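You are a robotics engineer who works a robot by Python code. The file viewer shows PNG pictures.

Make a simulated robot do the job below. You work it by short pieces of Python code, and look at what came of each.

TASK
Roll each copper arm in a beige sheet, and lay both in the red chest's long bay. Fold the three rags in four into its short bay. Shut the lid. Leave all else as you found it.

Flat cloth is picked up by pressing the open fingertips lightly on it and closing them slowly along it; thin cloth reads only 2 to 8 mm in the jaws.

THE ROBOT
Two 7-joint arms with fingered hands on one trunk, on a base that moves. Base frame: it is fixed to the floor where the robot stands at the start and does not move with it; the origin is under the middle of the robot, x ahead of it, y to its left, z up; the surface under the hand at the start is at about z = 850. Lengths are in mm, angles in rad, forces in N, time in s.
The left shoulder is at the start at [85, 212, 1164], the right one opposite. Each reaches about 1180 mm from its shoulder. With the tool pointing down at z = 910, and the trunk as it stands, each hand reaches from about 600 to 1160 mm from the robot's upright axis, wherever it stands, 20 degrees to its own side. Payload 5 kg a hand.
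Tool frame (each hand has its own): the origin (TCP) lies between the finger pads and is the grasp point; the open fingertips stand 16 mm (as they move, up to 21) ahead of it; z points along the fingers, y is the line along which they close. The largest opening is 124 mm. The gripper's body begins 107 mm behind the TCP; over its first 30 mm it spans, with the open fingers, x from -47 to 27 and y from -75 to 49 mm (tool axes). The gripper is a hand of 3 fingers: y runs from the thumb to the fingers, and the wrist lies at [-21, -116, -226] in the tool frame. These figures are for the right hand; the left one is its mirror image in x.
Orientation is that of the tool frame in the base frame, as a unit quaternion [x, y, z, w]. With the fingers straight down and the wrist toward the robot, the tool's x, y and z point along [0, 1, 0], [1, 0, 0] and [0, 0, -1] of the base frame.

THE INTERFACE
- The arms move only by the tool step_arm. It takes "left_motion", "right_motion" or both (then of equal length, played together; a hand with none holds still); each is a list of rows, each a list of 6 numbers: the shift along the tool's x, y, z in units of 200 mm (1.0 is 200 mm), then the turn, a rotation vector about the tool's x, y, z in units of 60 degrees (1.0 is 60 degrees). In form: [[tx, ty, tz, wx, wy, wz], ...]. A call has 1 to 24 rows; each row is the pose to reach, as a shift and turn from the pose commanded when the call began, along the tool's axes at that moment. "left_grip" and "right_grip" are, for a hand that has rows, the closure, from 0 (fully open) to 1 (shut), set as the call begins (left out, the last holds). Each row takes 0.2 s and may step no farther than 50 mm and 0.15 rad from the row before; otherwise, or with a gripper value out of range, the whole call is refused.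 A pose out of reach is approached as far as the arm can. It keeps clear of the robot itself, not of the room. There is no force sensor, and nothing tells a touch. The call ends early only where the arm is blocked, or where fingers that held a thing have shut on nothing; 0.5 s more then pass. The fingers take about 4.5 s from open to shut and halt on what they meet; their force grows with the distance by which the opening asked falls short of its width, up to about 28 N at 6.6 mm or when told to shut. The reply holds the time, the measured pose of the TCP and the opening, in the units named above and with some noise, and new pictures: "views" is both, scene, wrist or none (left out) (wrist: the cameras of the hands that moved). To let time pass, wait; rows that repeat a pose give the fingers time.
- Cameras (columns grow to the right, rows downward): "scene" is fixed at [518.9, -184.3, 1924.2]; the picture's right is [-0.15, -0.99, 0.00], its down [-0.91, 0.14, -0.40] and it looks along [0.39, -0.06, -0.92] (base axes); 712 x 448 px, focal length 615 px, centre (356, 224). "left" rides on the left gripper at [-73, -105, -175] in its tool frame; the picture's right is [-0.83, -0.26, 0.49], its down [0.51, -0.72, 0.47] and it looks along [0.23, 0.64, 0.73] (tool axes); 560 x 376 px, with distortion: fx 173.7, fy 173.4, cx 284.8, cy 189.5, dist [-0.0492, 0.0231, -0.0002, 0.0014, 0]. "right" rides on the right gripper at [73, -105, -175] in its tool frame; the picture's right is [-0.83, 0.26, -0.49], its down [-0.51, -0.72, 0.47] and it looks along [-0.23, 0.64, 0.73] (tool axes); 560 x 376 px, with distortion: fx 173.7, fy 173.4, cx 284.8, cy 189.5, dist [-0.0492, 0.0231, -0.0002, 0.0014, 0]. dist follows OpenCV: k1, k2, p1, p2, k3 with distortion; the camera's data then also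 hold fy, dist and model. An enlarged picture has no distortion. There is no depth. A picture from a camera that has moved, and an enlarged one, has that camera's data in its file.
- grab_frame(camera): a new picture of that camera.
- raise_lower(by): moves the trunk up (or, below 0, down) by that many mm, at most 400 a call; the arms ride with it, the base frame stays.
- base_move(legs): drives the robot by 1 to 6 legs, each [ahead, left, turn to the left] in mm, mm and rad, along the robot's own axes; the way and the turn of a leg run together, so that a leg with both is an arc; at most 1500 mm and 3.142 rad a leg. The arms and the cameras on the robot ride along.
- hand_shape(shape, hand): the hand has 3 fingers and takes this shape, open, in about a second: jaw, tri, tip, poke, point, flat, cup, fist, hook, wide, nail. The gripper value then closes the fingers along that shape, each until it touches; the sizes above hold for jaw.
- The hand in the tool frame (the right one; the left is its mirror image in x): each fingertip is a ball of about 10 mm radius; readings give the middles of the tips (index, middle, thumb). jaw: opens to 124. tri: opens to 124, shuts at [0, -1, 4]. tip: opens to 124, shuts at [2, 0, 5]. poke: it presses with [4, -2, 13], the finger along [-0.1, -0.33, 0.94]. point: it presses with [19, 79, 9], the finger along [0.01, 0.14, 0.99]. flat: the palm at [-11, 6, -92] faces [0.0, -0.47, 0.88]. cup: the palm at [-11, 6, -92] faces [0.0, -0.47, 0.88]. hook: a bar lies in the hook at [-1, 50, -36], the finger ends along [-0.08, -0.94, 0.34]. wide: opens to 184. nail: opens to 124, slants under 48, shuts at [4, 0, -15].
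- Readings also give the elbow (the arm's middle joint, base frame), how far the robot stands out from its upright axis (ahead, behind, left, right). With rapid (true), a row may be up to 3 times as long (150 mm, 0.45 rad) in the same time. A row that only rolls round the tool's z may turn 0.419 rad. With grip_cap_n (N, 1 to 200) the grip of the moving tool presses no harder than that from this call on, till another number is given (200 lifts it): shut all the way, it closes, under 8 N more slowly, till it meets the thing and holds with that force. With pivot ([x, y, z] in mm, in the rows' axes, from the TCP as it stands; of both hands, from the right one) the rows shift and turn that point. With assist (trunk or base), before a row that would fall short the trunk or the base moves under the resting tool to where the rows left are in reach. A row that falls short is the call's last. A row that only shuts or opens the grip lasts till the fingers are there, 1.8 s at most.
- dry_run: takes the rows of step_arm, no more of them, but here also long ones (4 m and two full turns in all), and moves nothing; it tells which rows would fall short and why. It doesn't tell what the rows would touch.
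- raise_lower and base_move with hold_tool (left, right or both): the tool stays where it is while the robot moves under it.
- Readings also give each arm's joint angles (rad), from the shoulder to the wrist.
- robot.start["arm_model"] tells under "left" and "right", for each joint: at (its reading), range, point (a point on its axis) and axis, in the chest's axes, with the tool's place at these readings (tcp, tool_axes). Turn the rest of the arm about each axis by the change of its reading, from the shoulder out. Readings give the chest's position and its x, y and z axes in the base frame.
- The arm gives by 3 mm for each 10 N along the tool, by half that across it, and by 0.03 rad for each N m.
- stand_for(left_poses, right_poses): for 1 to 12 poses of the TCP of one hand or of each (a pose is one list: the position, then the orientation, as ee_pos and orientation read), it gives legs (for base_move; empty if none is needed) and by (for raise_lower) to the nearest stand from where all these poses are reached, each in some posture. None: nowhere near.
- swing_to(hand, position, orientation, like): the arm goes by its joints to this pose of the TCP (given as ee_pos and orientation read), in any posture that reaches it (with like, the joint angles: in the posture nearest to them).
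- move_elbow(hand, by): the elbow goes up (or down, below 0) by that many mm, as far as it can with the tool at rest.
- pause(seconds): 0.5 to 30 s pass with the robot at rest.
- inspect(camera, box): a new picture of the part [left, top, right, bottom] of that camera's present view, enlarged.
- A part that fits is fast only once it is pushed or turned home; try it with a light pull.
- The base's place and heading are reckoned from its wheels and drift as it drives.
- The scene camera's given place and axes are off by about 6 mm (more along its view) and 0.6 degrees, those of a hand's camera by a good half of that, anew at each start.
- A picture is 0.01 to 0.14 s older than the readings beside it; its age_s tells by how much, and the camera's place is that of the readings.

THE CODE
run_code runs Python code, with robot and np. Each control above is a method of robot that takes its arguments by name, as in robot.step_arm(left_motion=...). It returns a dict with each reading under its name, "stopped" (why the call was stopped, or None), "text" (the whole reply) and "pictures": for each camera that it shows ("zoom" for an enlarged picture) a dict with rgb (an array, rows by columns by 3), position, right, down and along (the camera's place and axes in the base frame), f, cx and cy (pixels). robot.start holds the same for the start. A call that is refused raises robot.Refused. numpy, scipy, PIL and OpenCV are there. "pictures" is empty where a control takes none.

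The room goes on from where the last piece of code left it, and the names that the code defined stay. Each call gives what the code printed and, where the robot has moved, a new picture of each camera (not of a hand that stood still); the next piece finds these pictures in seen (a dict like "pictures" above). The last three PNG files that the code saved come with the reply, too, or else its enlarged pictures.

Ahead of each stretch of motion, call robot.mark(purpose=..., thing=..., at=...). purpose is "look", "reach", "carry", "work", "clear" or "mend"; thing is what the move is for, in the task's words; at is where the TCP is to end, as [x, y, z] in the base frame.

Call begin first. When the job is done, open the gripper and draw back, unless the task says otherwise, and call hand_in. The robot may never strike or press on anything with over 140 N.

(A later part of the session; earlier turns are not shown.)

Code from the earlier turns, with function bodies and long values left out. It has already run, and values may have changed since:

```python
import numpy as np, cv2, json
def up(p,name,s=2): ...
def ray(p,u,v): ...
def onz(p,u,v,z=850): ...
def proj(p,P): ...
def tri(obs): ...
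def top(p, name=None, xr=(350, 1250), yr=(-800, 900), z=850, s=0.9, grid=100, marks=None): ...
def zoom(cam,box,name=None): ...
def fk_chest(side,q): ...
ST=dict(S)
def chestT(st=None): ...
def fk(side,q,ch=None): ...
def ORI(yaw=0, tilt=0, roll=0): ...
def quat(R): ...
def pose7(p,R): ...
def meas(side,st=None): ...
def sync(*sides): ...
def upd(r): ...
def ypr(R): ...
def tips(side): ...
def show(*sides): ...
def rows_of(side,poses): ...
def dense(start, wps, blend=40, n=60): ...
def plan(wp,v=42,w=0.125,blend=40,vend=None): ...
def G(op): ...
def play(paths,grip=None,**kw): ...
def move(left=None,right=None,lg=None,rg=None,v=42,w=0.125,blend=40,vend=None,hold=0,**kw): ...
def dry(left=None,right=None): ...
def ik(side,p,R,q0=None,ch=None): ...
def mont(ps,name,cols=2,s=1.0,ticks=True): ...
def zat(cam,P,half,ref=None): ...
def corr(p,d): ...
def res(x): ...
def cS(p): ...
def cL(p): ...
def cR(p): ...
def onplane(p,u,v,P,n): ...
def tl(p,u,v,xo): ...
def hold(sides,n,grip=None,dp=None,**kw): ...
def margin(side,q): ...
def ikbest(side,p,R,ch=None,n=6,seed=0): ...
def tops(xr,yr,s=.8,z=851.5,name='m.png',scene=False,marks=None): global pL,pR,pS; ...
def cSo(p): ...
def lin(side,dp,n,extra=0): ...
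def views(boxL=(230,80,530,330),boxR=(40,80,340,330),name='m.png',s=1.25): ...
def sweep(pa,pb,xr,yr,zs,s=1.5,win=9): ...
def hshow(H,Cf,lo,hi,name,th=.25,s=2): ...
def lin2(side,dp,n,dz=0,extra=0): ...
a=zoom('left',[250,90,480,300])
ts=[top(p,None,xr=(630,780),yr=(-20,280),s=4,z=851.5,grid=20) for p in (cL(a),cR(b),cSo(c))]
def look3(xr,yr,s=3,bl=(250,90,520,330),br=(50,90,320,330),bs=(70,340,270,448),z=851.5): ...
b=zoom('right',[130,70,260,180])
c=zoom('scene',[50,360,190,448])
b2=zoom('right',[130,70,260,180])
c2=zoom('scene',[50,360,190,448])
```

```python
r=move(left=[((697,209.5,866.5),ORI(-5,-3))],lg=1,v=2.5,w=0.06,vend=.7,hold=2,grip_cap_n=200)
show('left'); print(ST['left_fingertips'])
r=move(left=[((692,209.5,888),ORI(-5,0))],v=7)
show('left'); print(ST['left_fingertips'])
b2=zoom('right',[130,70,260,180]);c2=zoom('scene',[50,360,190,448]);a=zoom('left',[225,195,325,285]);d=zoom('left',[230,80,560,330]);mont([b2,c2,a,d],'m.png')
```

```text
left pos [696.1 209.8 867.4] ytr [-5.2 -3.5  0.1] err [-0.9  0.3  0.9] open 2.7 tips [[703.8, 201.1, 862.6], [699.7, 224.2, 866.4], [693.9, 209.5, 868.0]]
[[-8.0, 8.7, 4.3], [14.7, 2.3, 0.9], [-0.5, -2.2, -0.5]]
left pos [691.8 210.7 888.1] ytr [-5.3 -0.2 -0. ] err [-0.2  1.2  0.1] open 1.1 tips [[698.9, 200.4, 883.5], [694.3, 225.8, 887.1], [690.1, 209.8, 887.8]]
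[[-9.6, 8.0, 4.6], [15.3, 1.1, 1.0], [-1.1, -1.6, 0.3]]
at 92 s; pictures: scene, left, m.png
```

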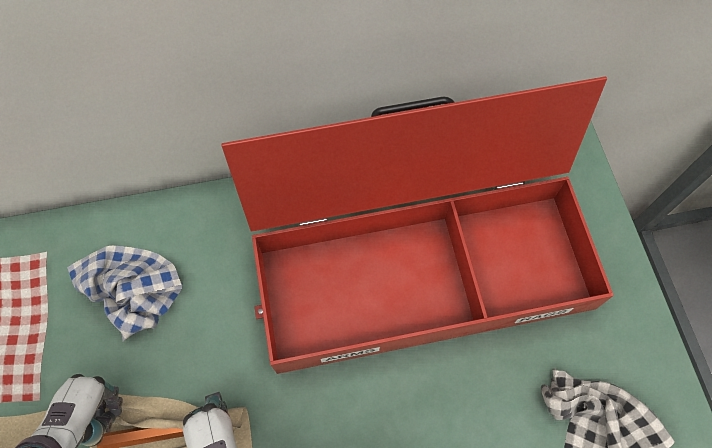

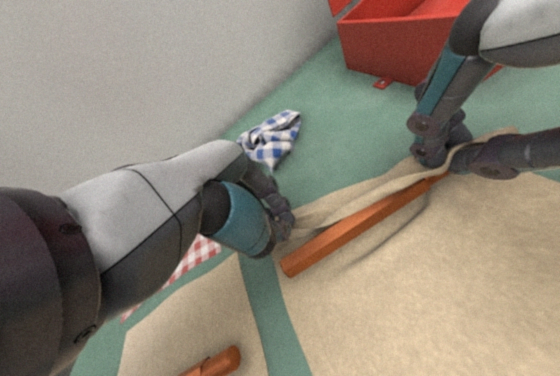

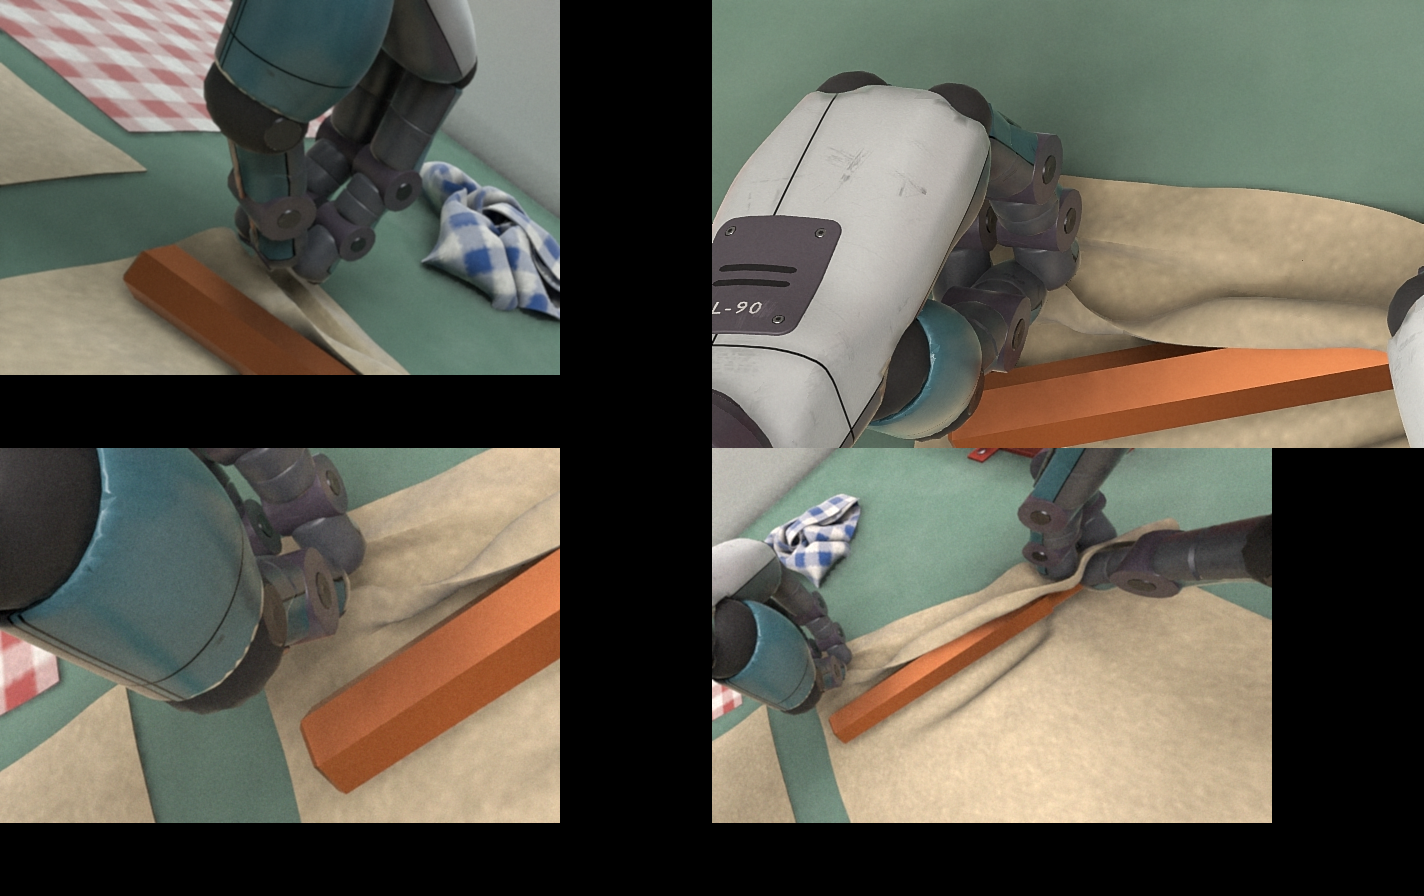

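```python
def gap(side):
    t=np.array(ST[side+'_fingertips']); return np.linalg.norm(t[:2]-t[2],axis=1).round(1)
print(gap('left'),gap('right'))
look3((600,770),(-30,290));
```

```text
[13.5 16.6] [18.5 22.2]
at 92 s; pictures: m.png, m2.png
```

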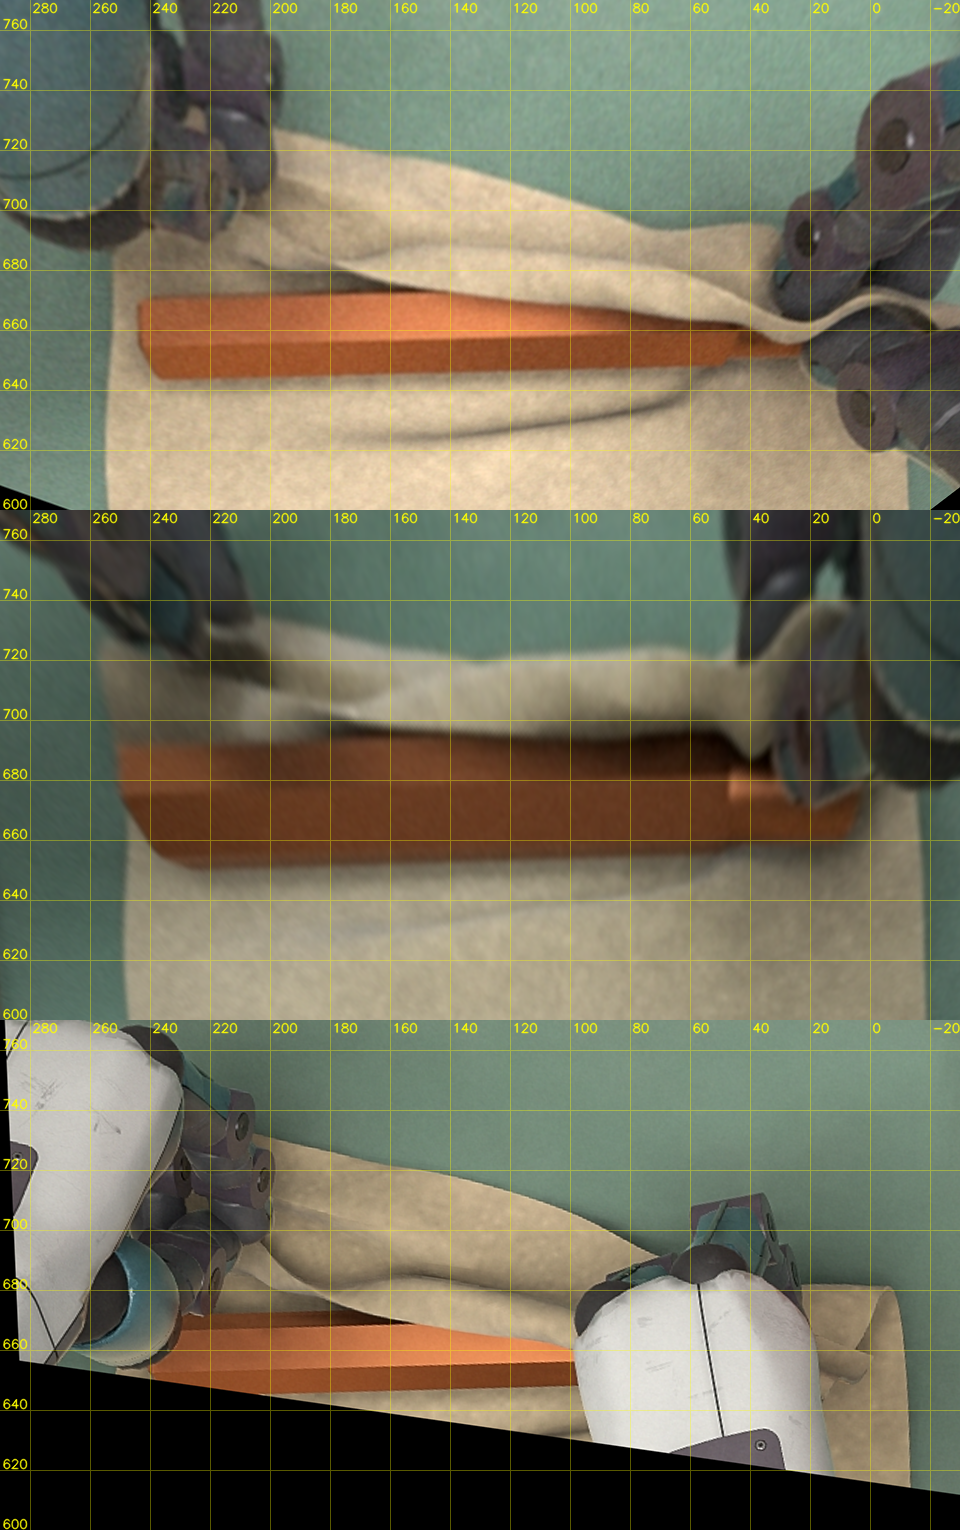

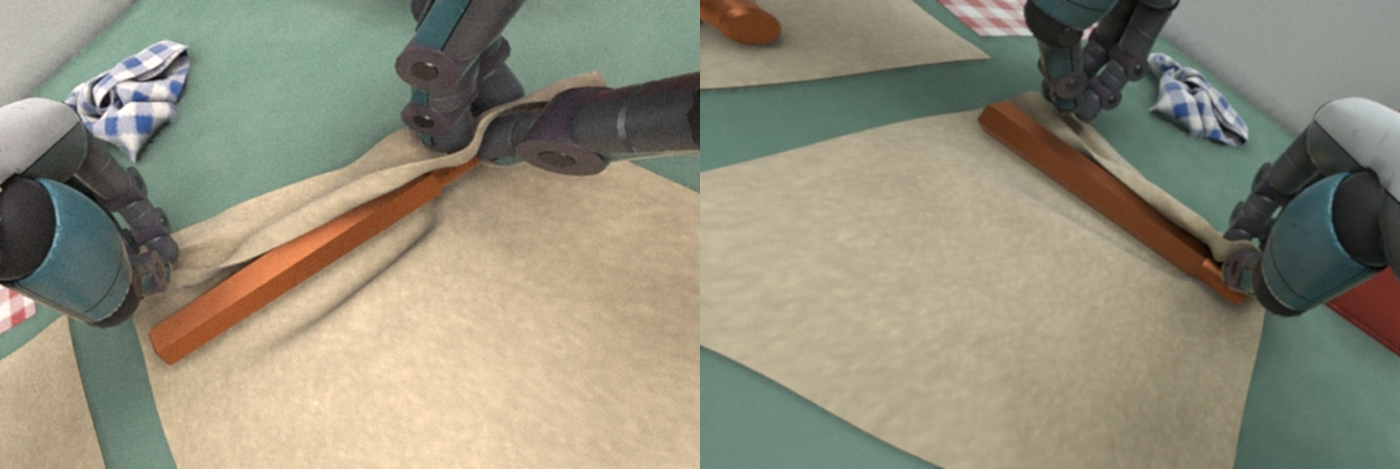

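```python
def tcp_for(tip,R,loc): return np.array(tip,float)-R@np.array(loc,float)
robot.mark(purpose='work',thing='the first copper arm in its beige sheet',at=[591,178,889])
sync('left')
RL_=ORI(-3,0); loc=[4,31.5,5]
r=move(left=[(tcp_for((716,180,893),RL_,loc),RL_)],lg=G(42),v=3.5,hold=1)
show('left')
r=move(left=[(tcp_for((706,178,877),RL_,loc)+[0,0,12],RL_)],v=8)
show('left')
b2=zoom('right',[130,70,300,220]);c2=zoom('scene',[50,360,190,448]);mont([b2,c2],'m.png')
```

```text
left pos [684.  176.5 898.3] ytr [-2.8 -0.2 -0.1] err [-0.3 -1.2  0.3] open 42.7 tips [[714.6, 166.6, 893.0], [715.7, 191.0, 892.8], [652.1, 178.1, 894.9]]
left pos [674.3 174.6 894.1] ytr [-2.6 -0.2 -0.1] err [-0.  -1.1  0.1] open 42.7 tips [[705.0, 164.8, 888.8], [706.0, 189.2, 888.6], [642.4, 176.1, 890.7]]
at 96 s; pictures: scene, left, m.png
```

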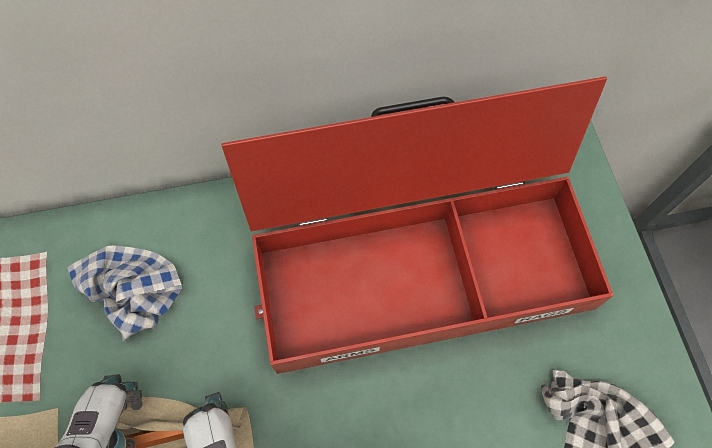

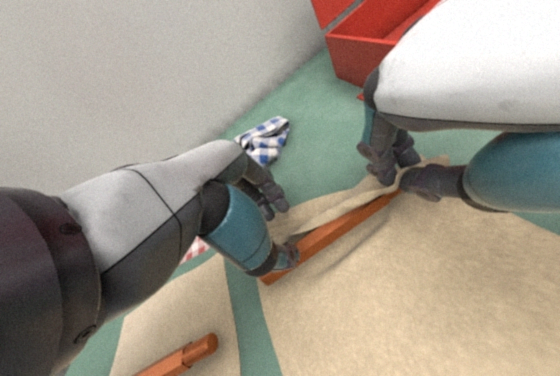

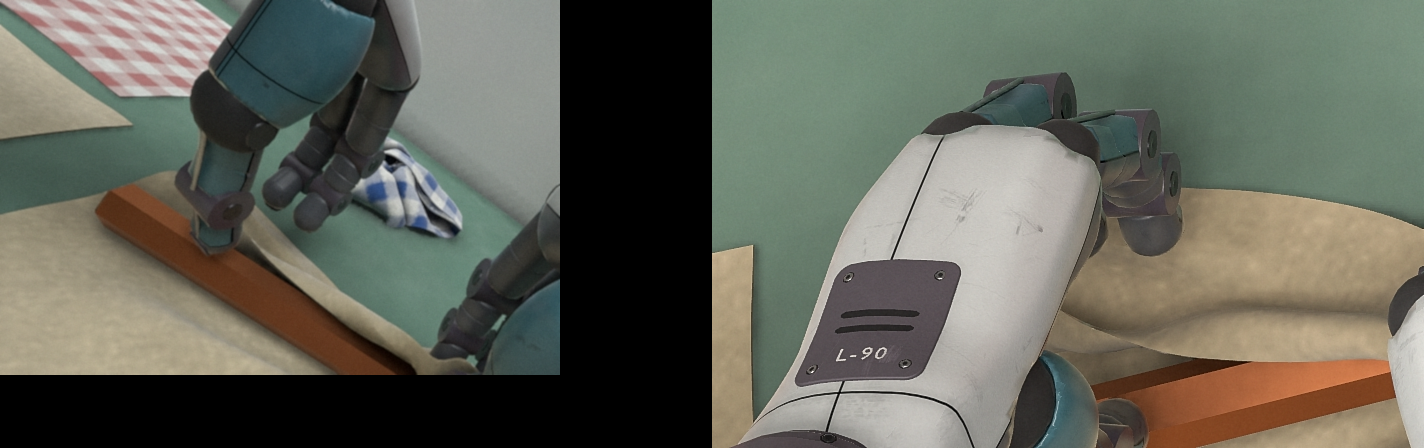

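```python
RL_=ORI(-3,-6); loc=[4,44.5,5]
r=move(left=[(tcp_for((707,178,884),RL_,loc),RL_)],lg=G(68),v=3.5,w=.03)
show('left')
r=move(left=[(tcp_for((708,178,862),RL_,loc),RL_),(tcp_for((686,178,862.5),RL_,loc),RL_),(tcp_for((681,178,872),RL_,loc),RL_)],v=6,blend=4)
show('left')
b2=zoom('right',[130,70,300,220]);c2=zoom('scene',[50,360,190,448]);a=zoom('left',[230,150,400,310]);mont([b2,c2,a],'m.png')
```

```text
left pos [662.6 175.2 893.2] ytr [-2.8 -5.9 -0.1] err [-0.5 -1.1 -0.4] open 65.1 tips [[703.8, 164.5, 883.6], [705.7, 189.9, 883.5], [617.6, 177.2, 893.3]]
left pos [637.2 175.6 881.5] ytr [-2.8 -5.8  0.1] err [ 0.1 -0.7 -0.1] open 65.1 tips [[678.4, 164.9, 872.0], [680.3, 190.4, 871.9], [592.2, 177.6, 881.5]]
at 100 s; pictures: scene, left, m.png
```

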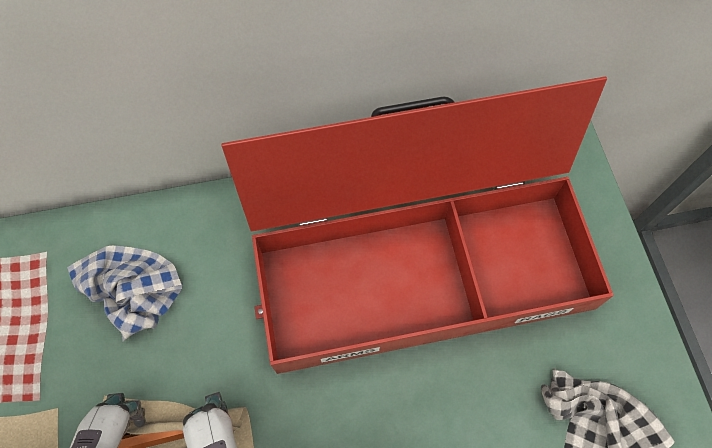

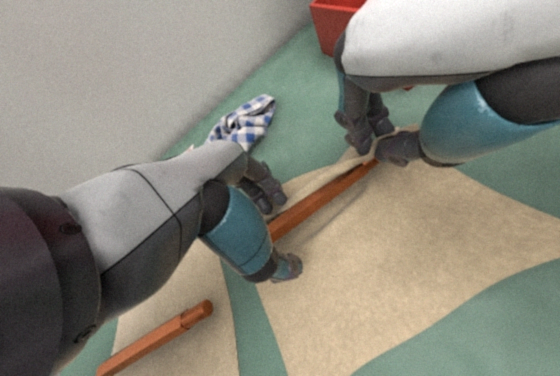

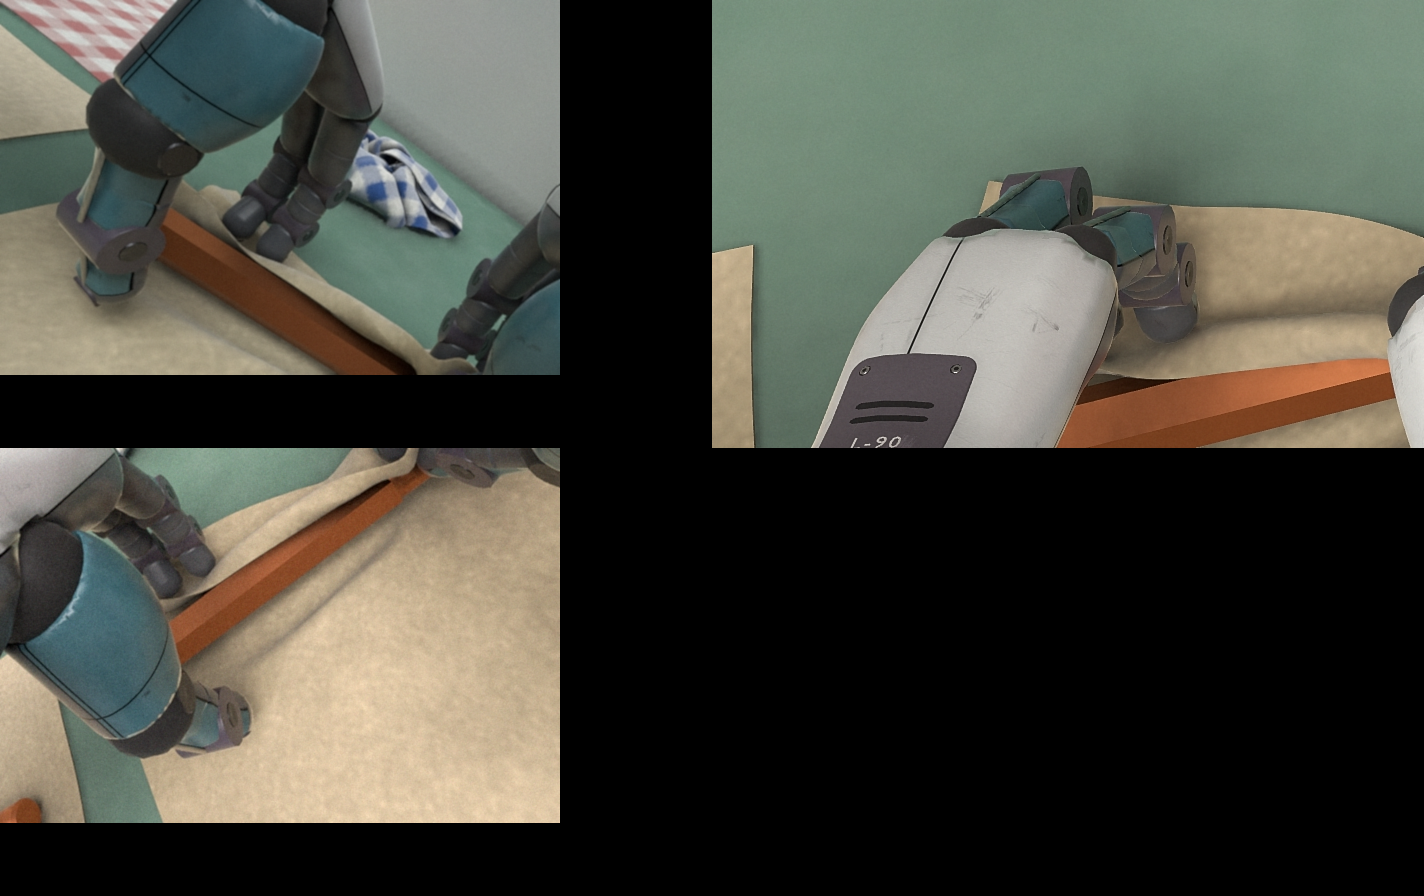

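```python
look3((590,760),(-30,290),bl=(230,90,520,330));
```

```text
at 100 s; pictures: m.png, m2.png
```

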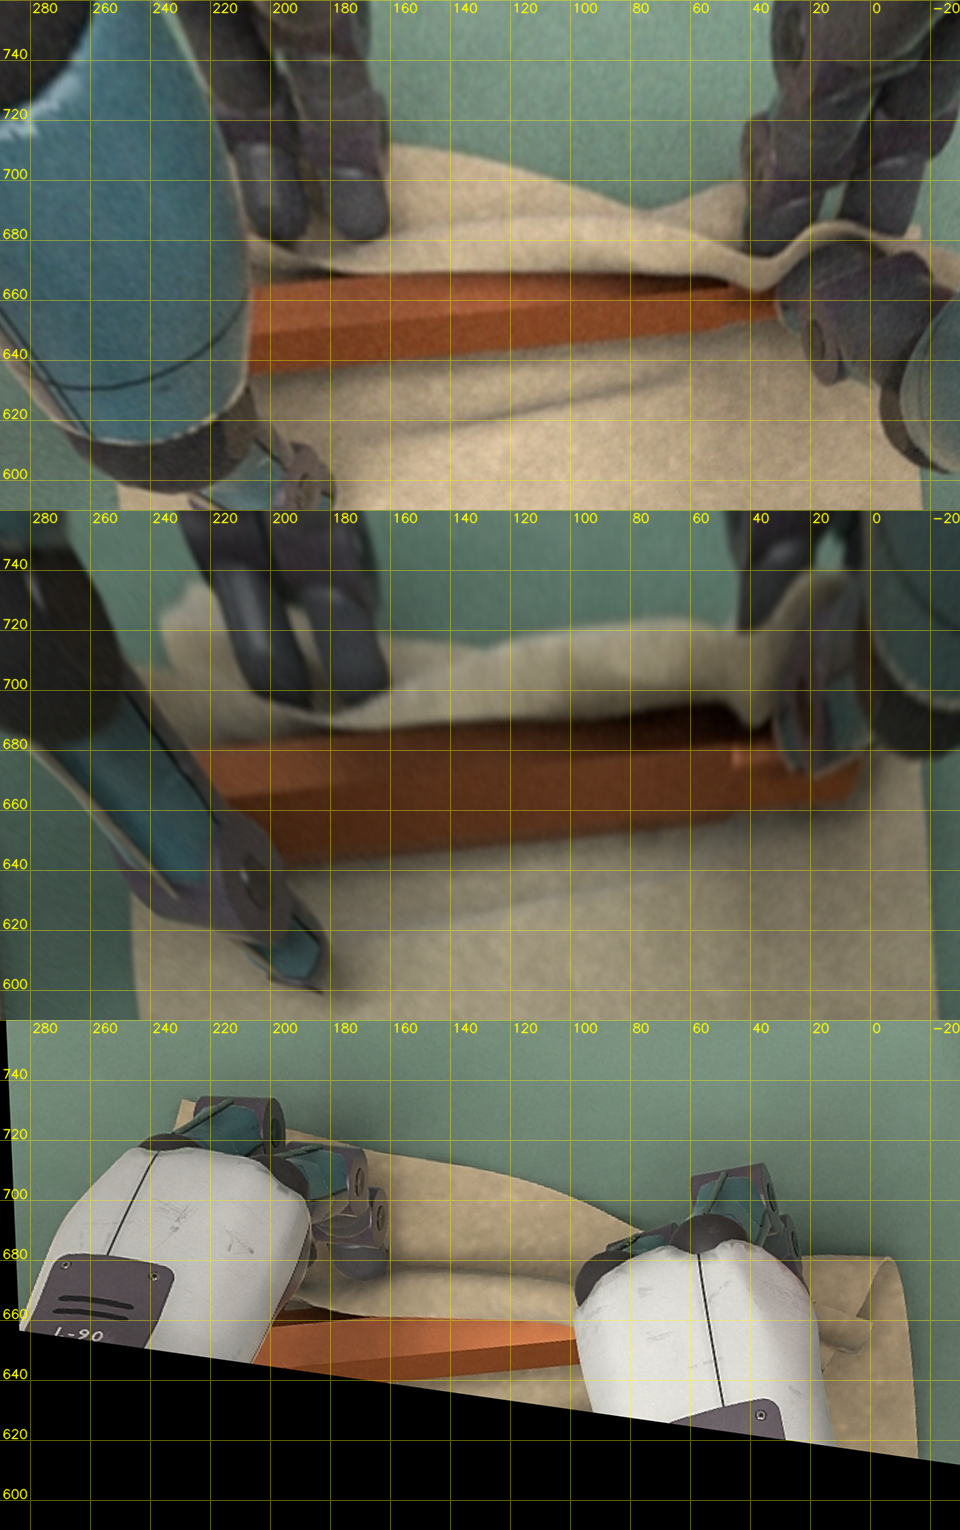

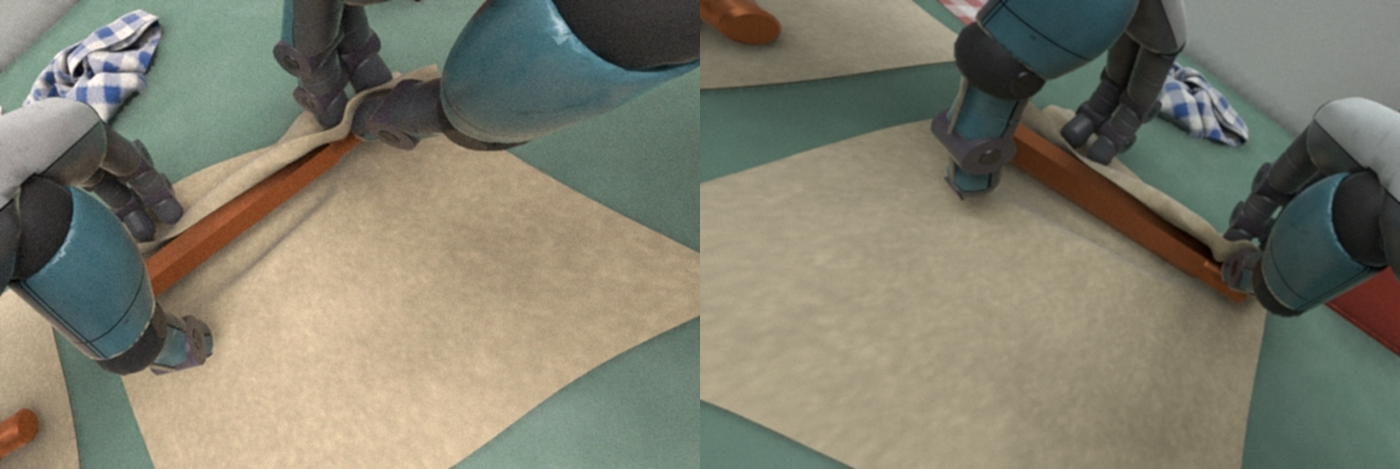

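```python
RL_=ORI(0,-4); loc=[4,43,5]
L=[(tcp_for(t,RL_,loc),RL_) for t in [(671,177,875),(660,176,883),(644,175,884.5)]]
Rr=[((644,30,901),ORI(12,20)),((634,29,899),ORI(12,21)),((622,28,896),ORI(12,22))]
r=move(left=L,right=Rr,v=5,blend=4)
show()
look3((560,740),(-30,290),bl=(230,90,520,330));
```

```text
left pos [601.8 169.8 893.3] ytr [ 0.4 -3.7 -0.3] err [ 0.3 -1.2  0.8] open 68.6 tips [[645.9, 161.0, 885.5], [645.2, 184.9, 886.0], [556.8, 169.3, 891.7]]
right pos [621.9  27.7 896.3] ytr [12.3 21.6 -0.1] err [-0.1 -0.3  0.3] open 1.6 tips [[629.4, 39.7, 896.4], [631.6, 14.3, 895.7], [615.2, 28.7, 891.7]]
at 102 s; pictures: scene, right, left, m.png, m2.png
```

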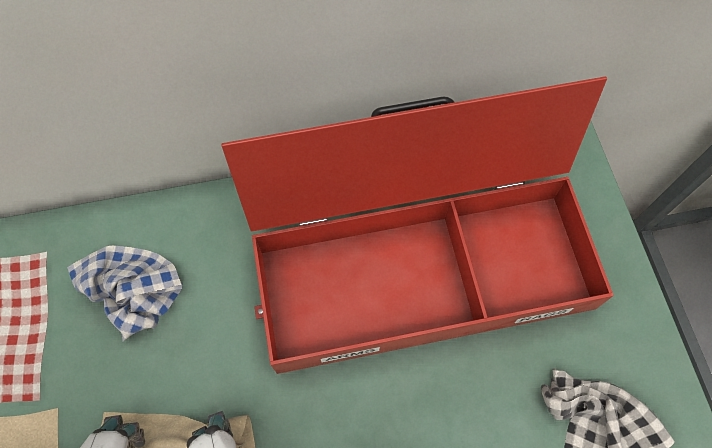

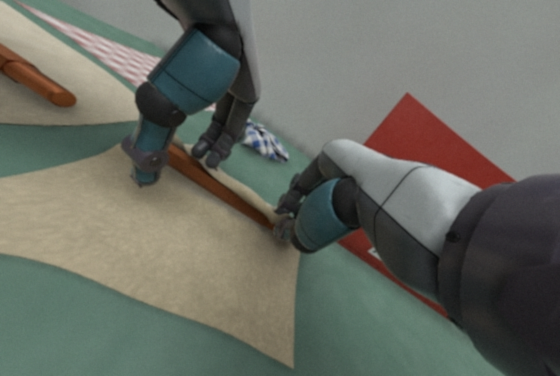

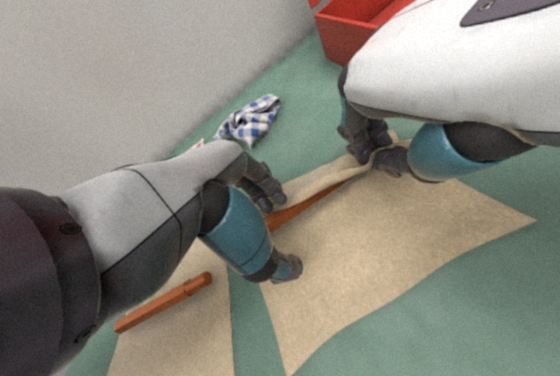

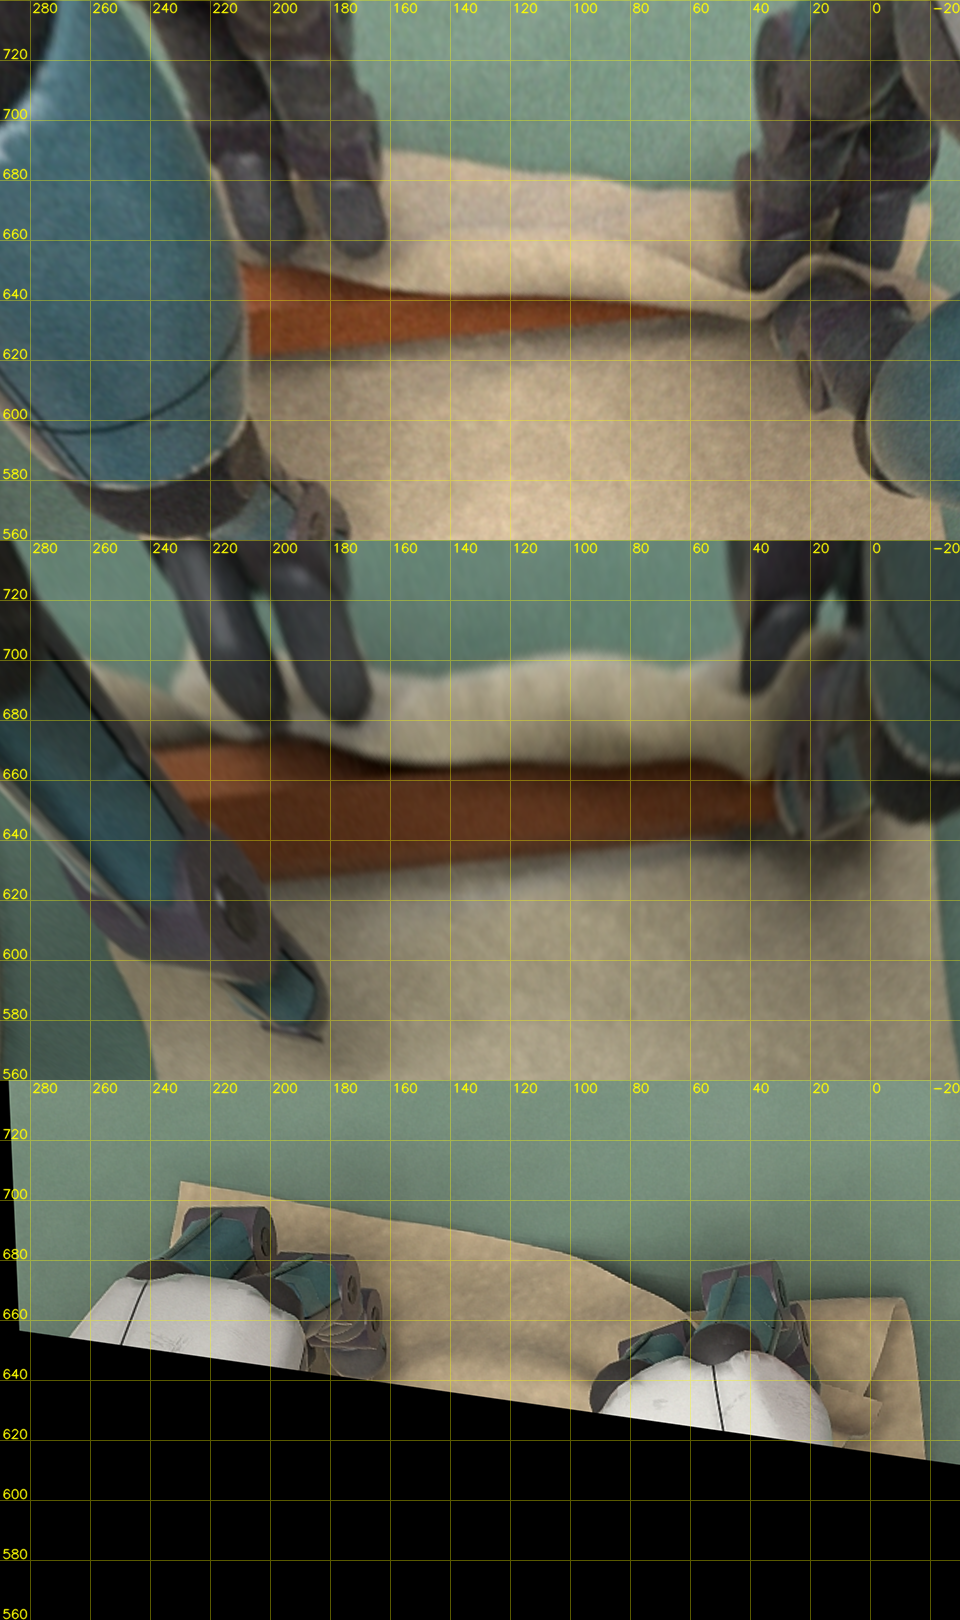

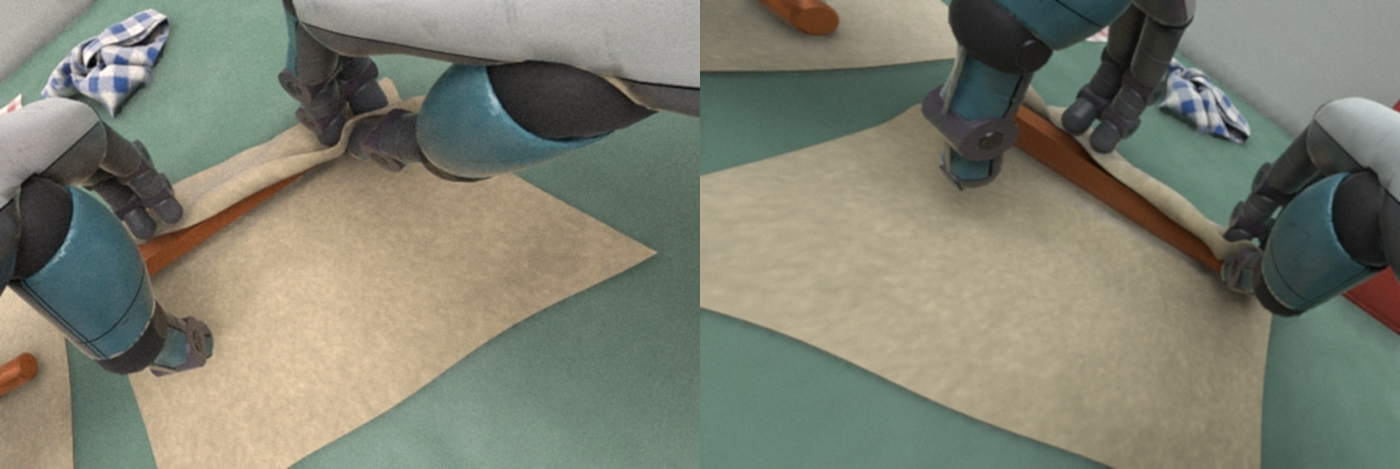

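```python
L=[(tcp_for(t,RL_,loc),RL_) for t in [(631,174,886.5),(620,173,885),(610,172.5,882.5)]]
Rr=[((611,27,895),ORI(12,22)),((602,26.5,891),ORI(12,23)),((594,26,886),ORI(12,24))]
r=move(left=L,right=Rr,v=5,blend=4)
show()
look3((540,720),(-30,290),bl=(230,90,520,330));
```

```text
left pos [567.8 167.3 893.2] ytr [ 0.4 -3.6 -0.3] err [ 0.3 -1.2  2.7] open 68.3 tips [[609.7, 159.5, 885.3], [610.3, 182.9, 886.8], [522.8, 166.8, 891.5]]
right pos [594.6  25.3 886.2] ytr [12.4 24.2  0.2] err [ 0.6 -0.7  0.2] open 1.6 tips [[602.0, 37.3, 886.8], [604.3, 11.9, 885.8], [588.1, 26.3, 881.4]]
at 104 s; pictures: scene, right, left, m.png, m2.png
```

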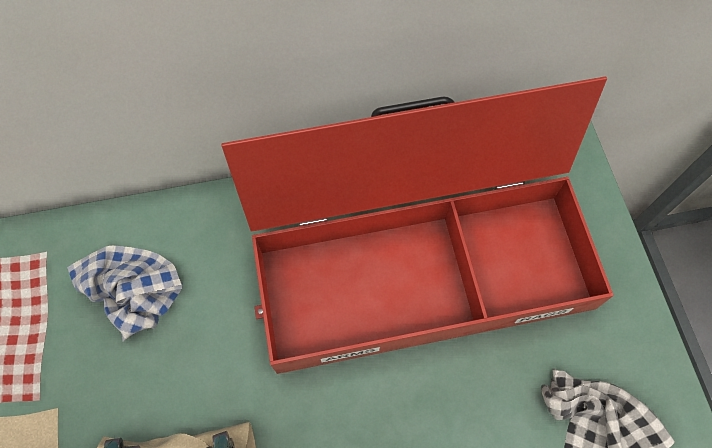

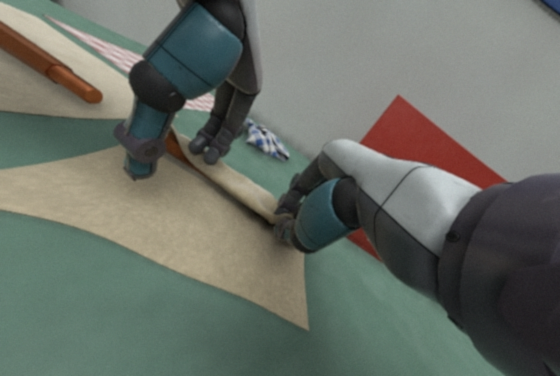

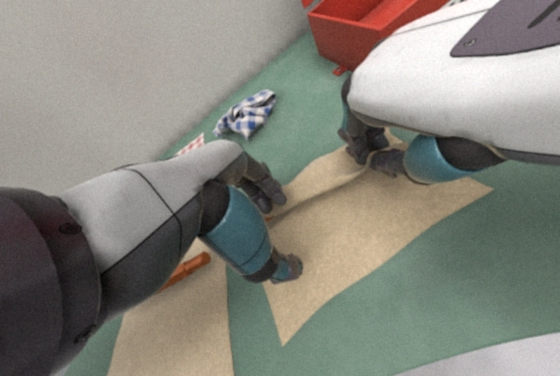

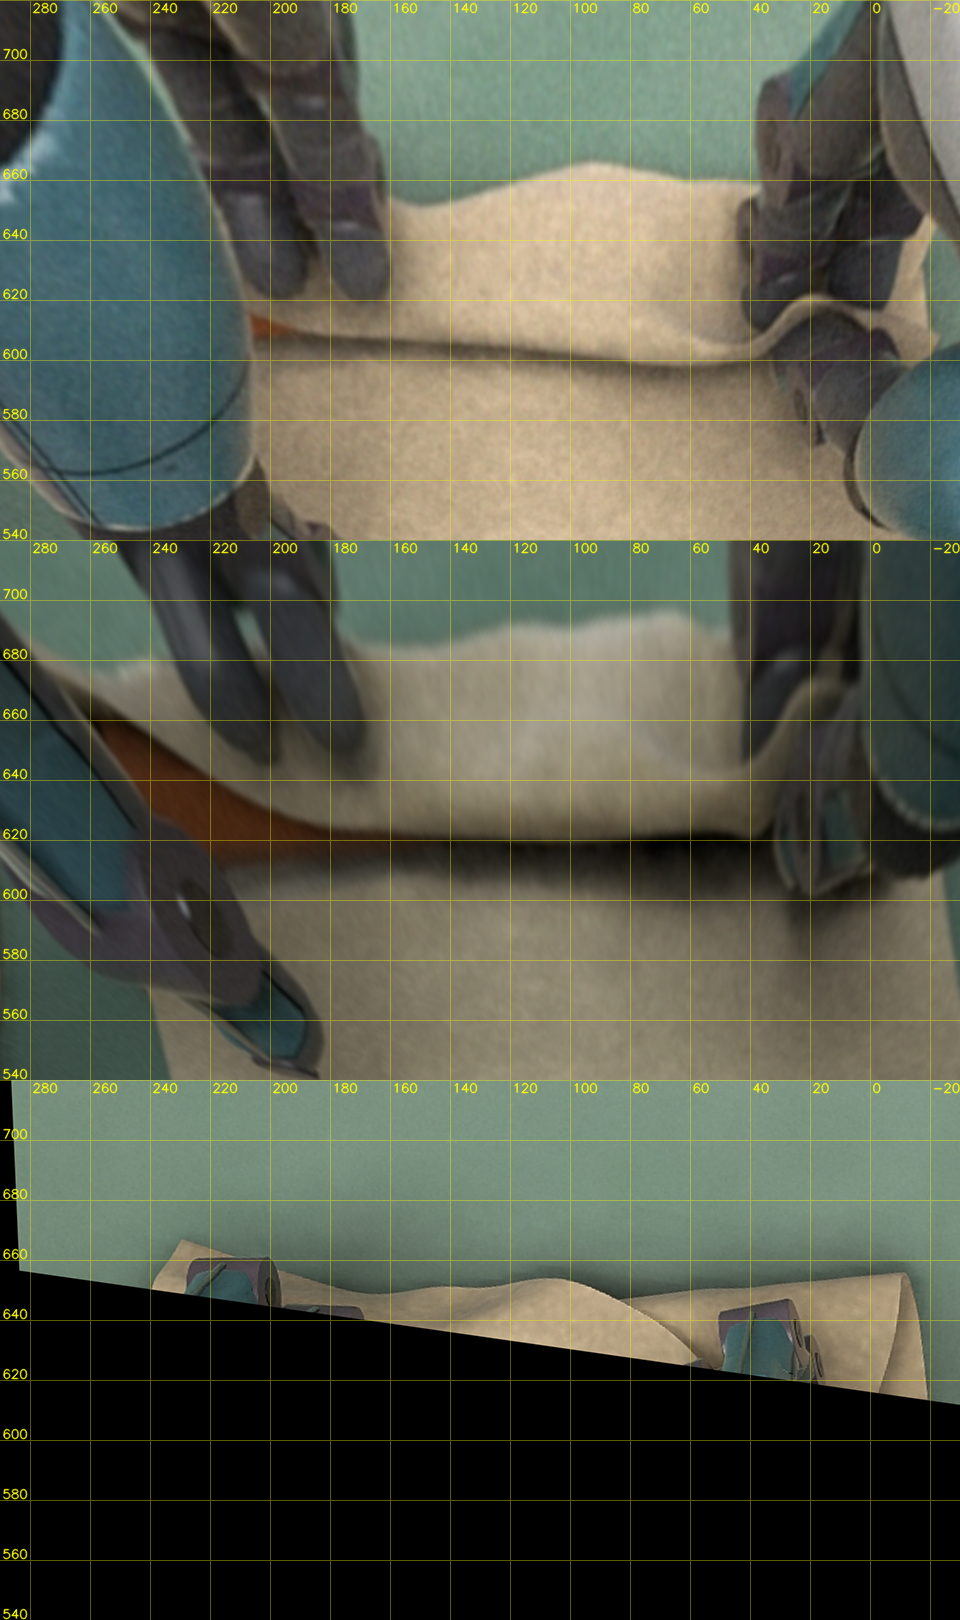

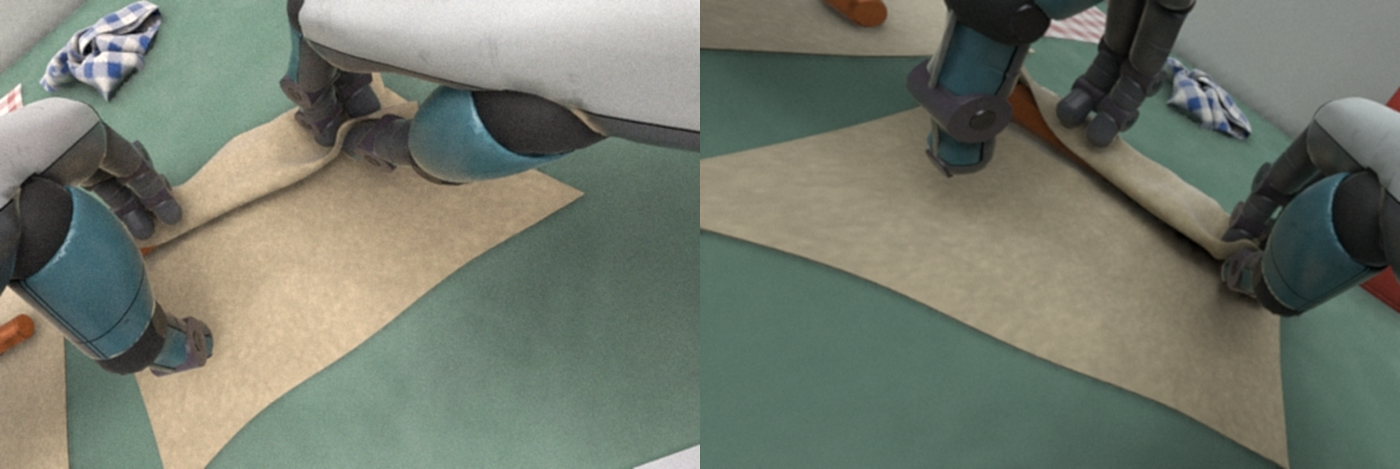

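```python
robot.mark(purpose='reach',thing='the first roll',at=[570,115,900])
r=move(right=[((584,24,884),ORI(12,24))],rg=G(22),v=3,hold=1)
show('right')
r=move(left=[((566,172,915),ORI(0,0)),((565,200,925),ORI(0,12))],right=[((582,24,915),ORI(10,20)),((575,20,928),ORI(8,12))],v=20,w=.1,blend=10)
r=upd(robot.hand_shape(shape='flat',hand='left')); r=upd(robot.hand_shape(shape='flat',hand='right'))
show(); print(ST['left_fingertips'],ST['right_fingertips'])
tops((420,720),(-60,310),s=2,scene=False,marks=list(tips('left'))+list(tips('right')))
```

```text
right pos [583.9  23.4 883.4] ytr [12.4 24.   0. ] err [-0.1 -0.6 -0.6] open 22.1 tips [[602.7, 35.8, 887.7], [608.4, 12.7, 887.1], [565.6, 19.6, 870.9]]
left pos [564.7 198.6 925.1] ytr [ 0.2 11.8 -0.2] err [-0.3 -1.4  0.1] open 119.1 tips [[674.5, 183.5, 978.9], [688.0, 215.2, 973.8], [620.8, 147.1, 996.6]]
right pos [575.1  19.6 927.9] ytr [ 8.2 11.9  0.1] err [ 0.1 -0.4 -0.1] open 119.1 tips [[677.2, 49.6, 976.5], [695.0, 20.7, 972.7], [619.6, 85.0, 997.5]]
[[-15.7, 118.4, -30.1], [16.0, 130.8, -22.4], [-52.0, 69.3, -58.3]] [[15.1, 113.1, -25.8], [-16.0, 125.5, -19.4], [58.5, 66.6, -57.0]]
at 109 s; pictures: scene, right, left, m.png
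```

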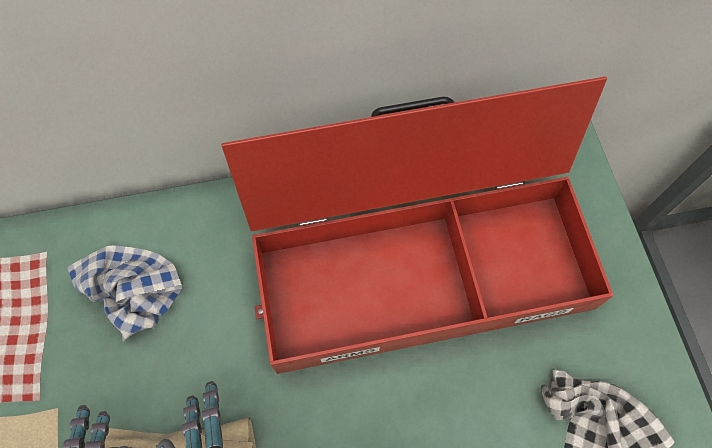

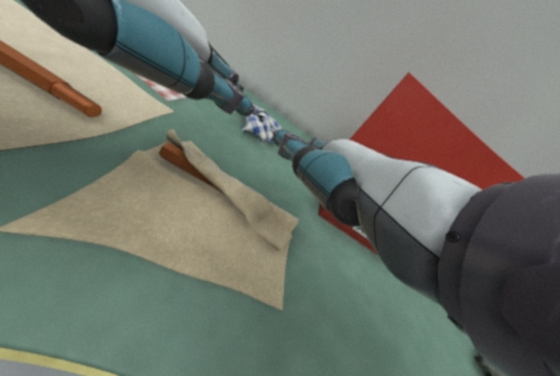

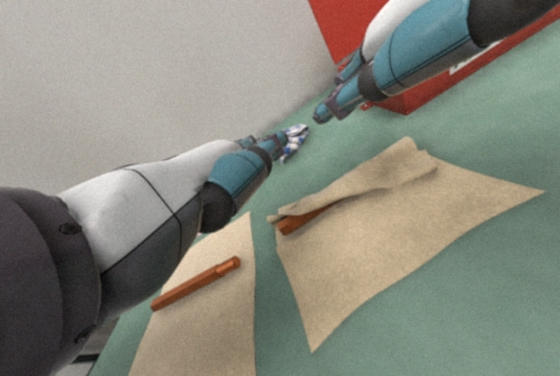

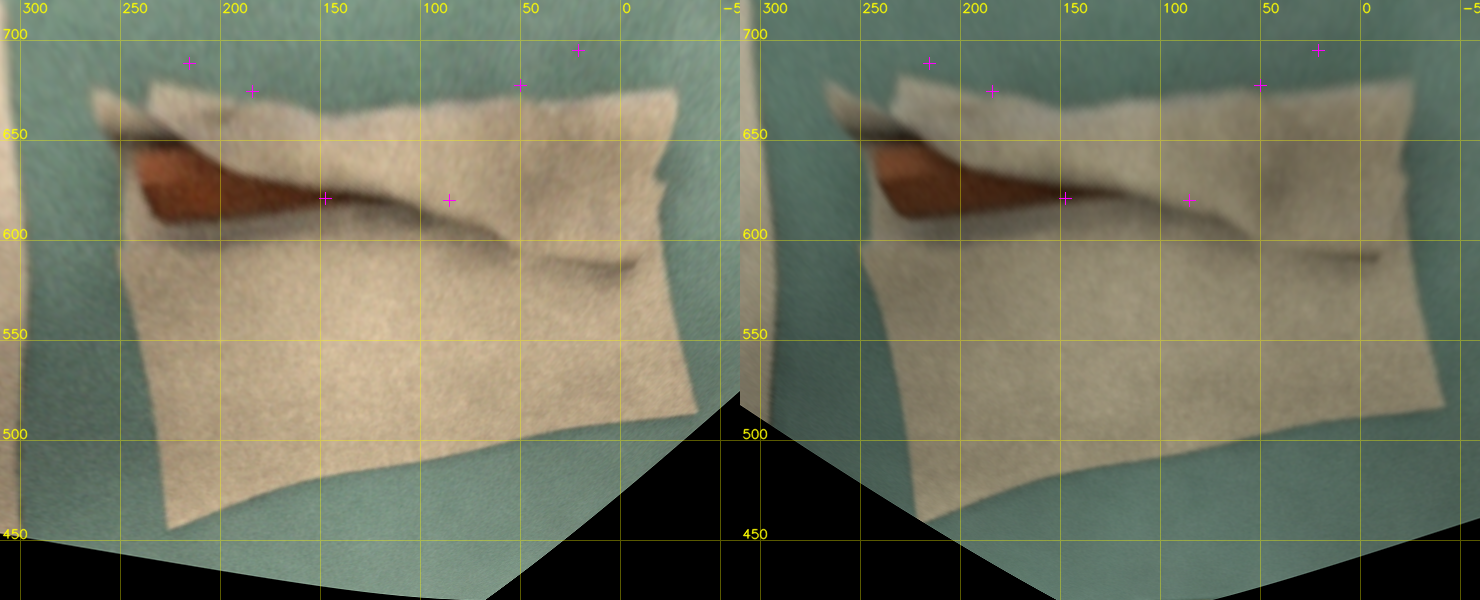

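```python
a=zoom('left',[280,0,520,160]);b=zoom('right',[60,0,300,160]);c=zoom('scene',[40,360,270,448]);d=zoom('left',[170,110,330,240]);e=zoom('left',[255,125,455,260]);f=zoom('right',[125,115,325,265])
mont([a,b,c,d,e,f],'m.png')
```

```text
at 109 s; pictures: m.png
```

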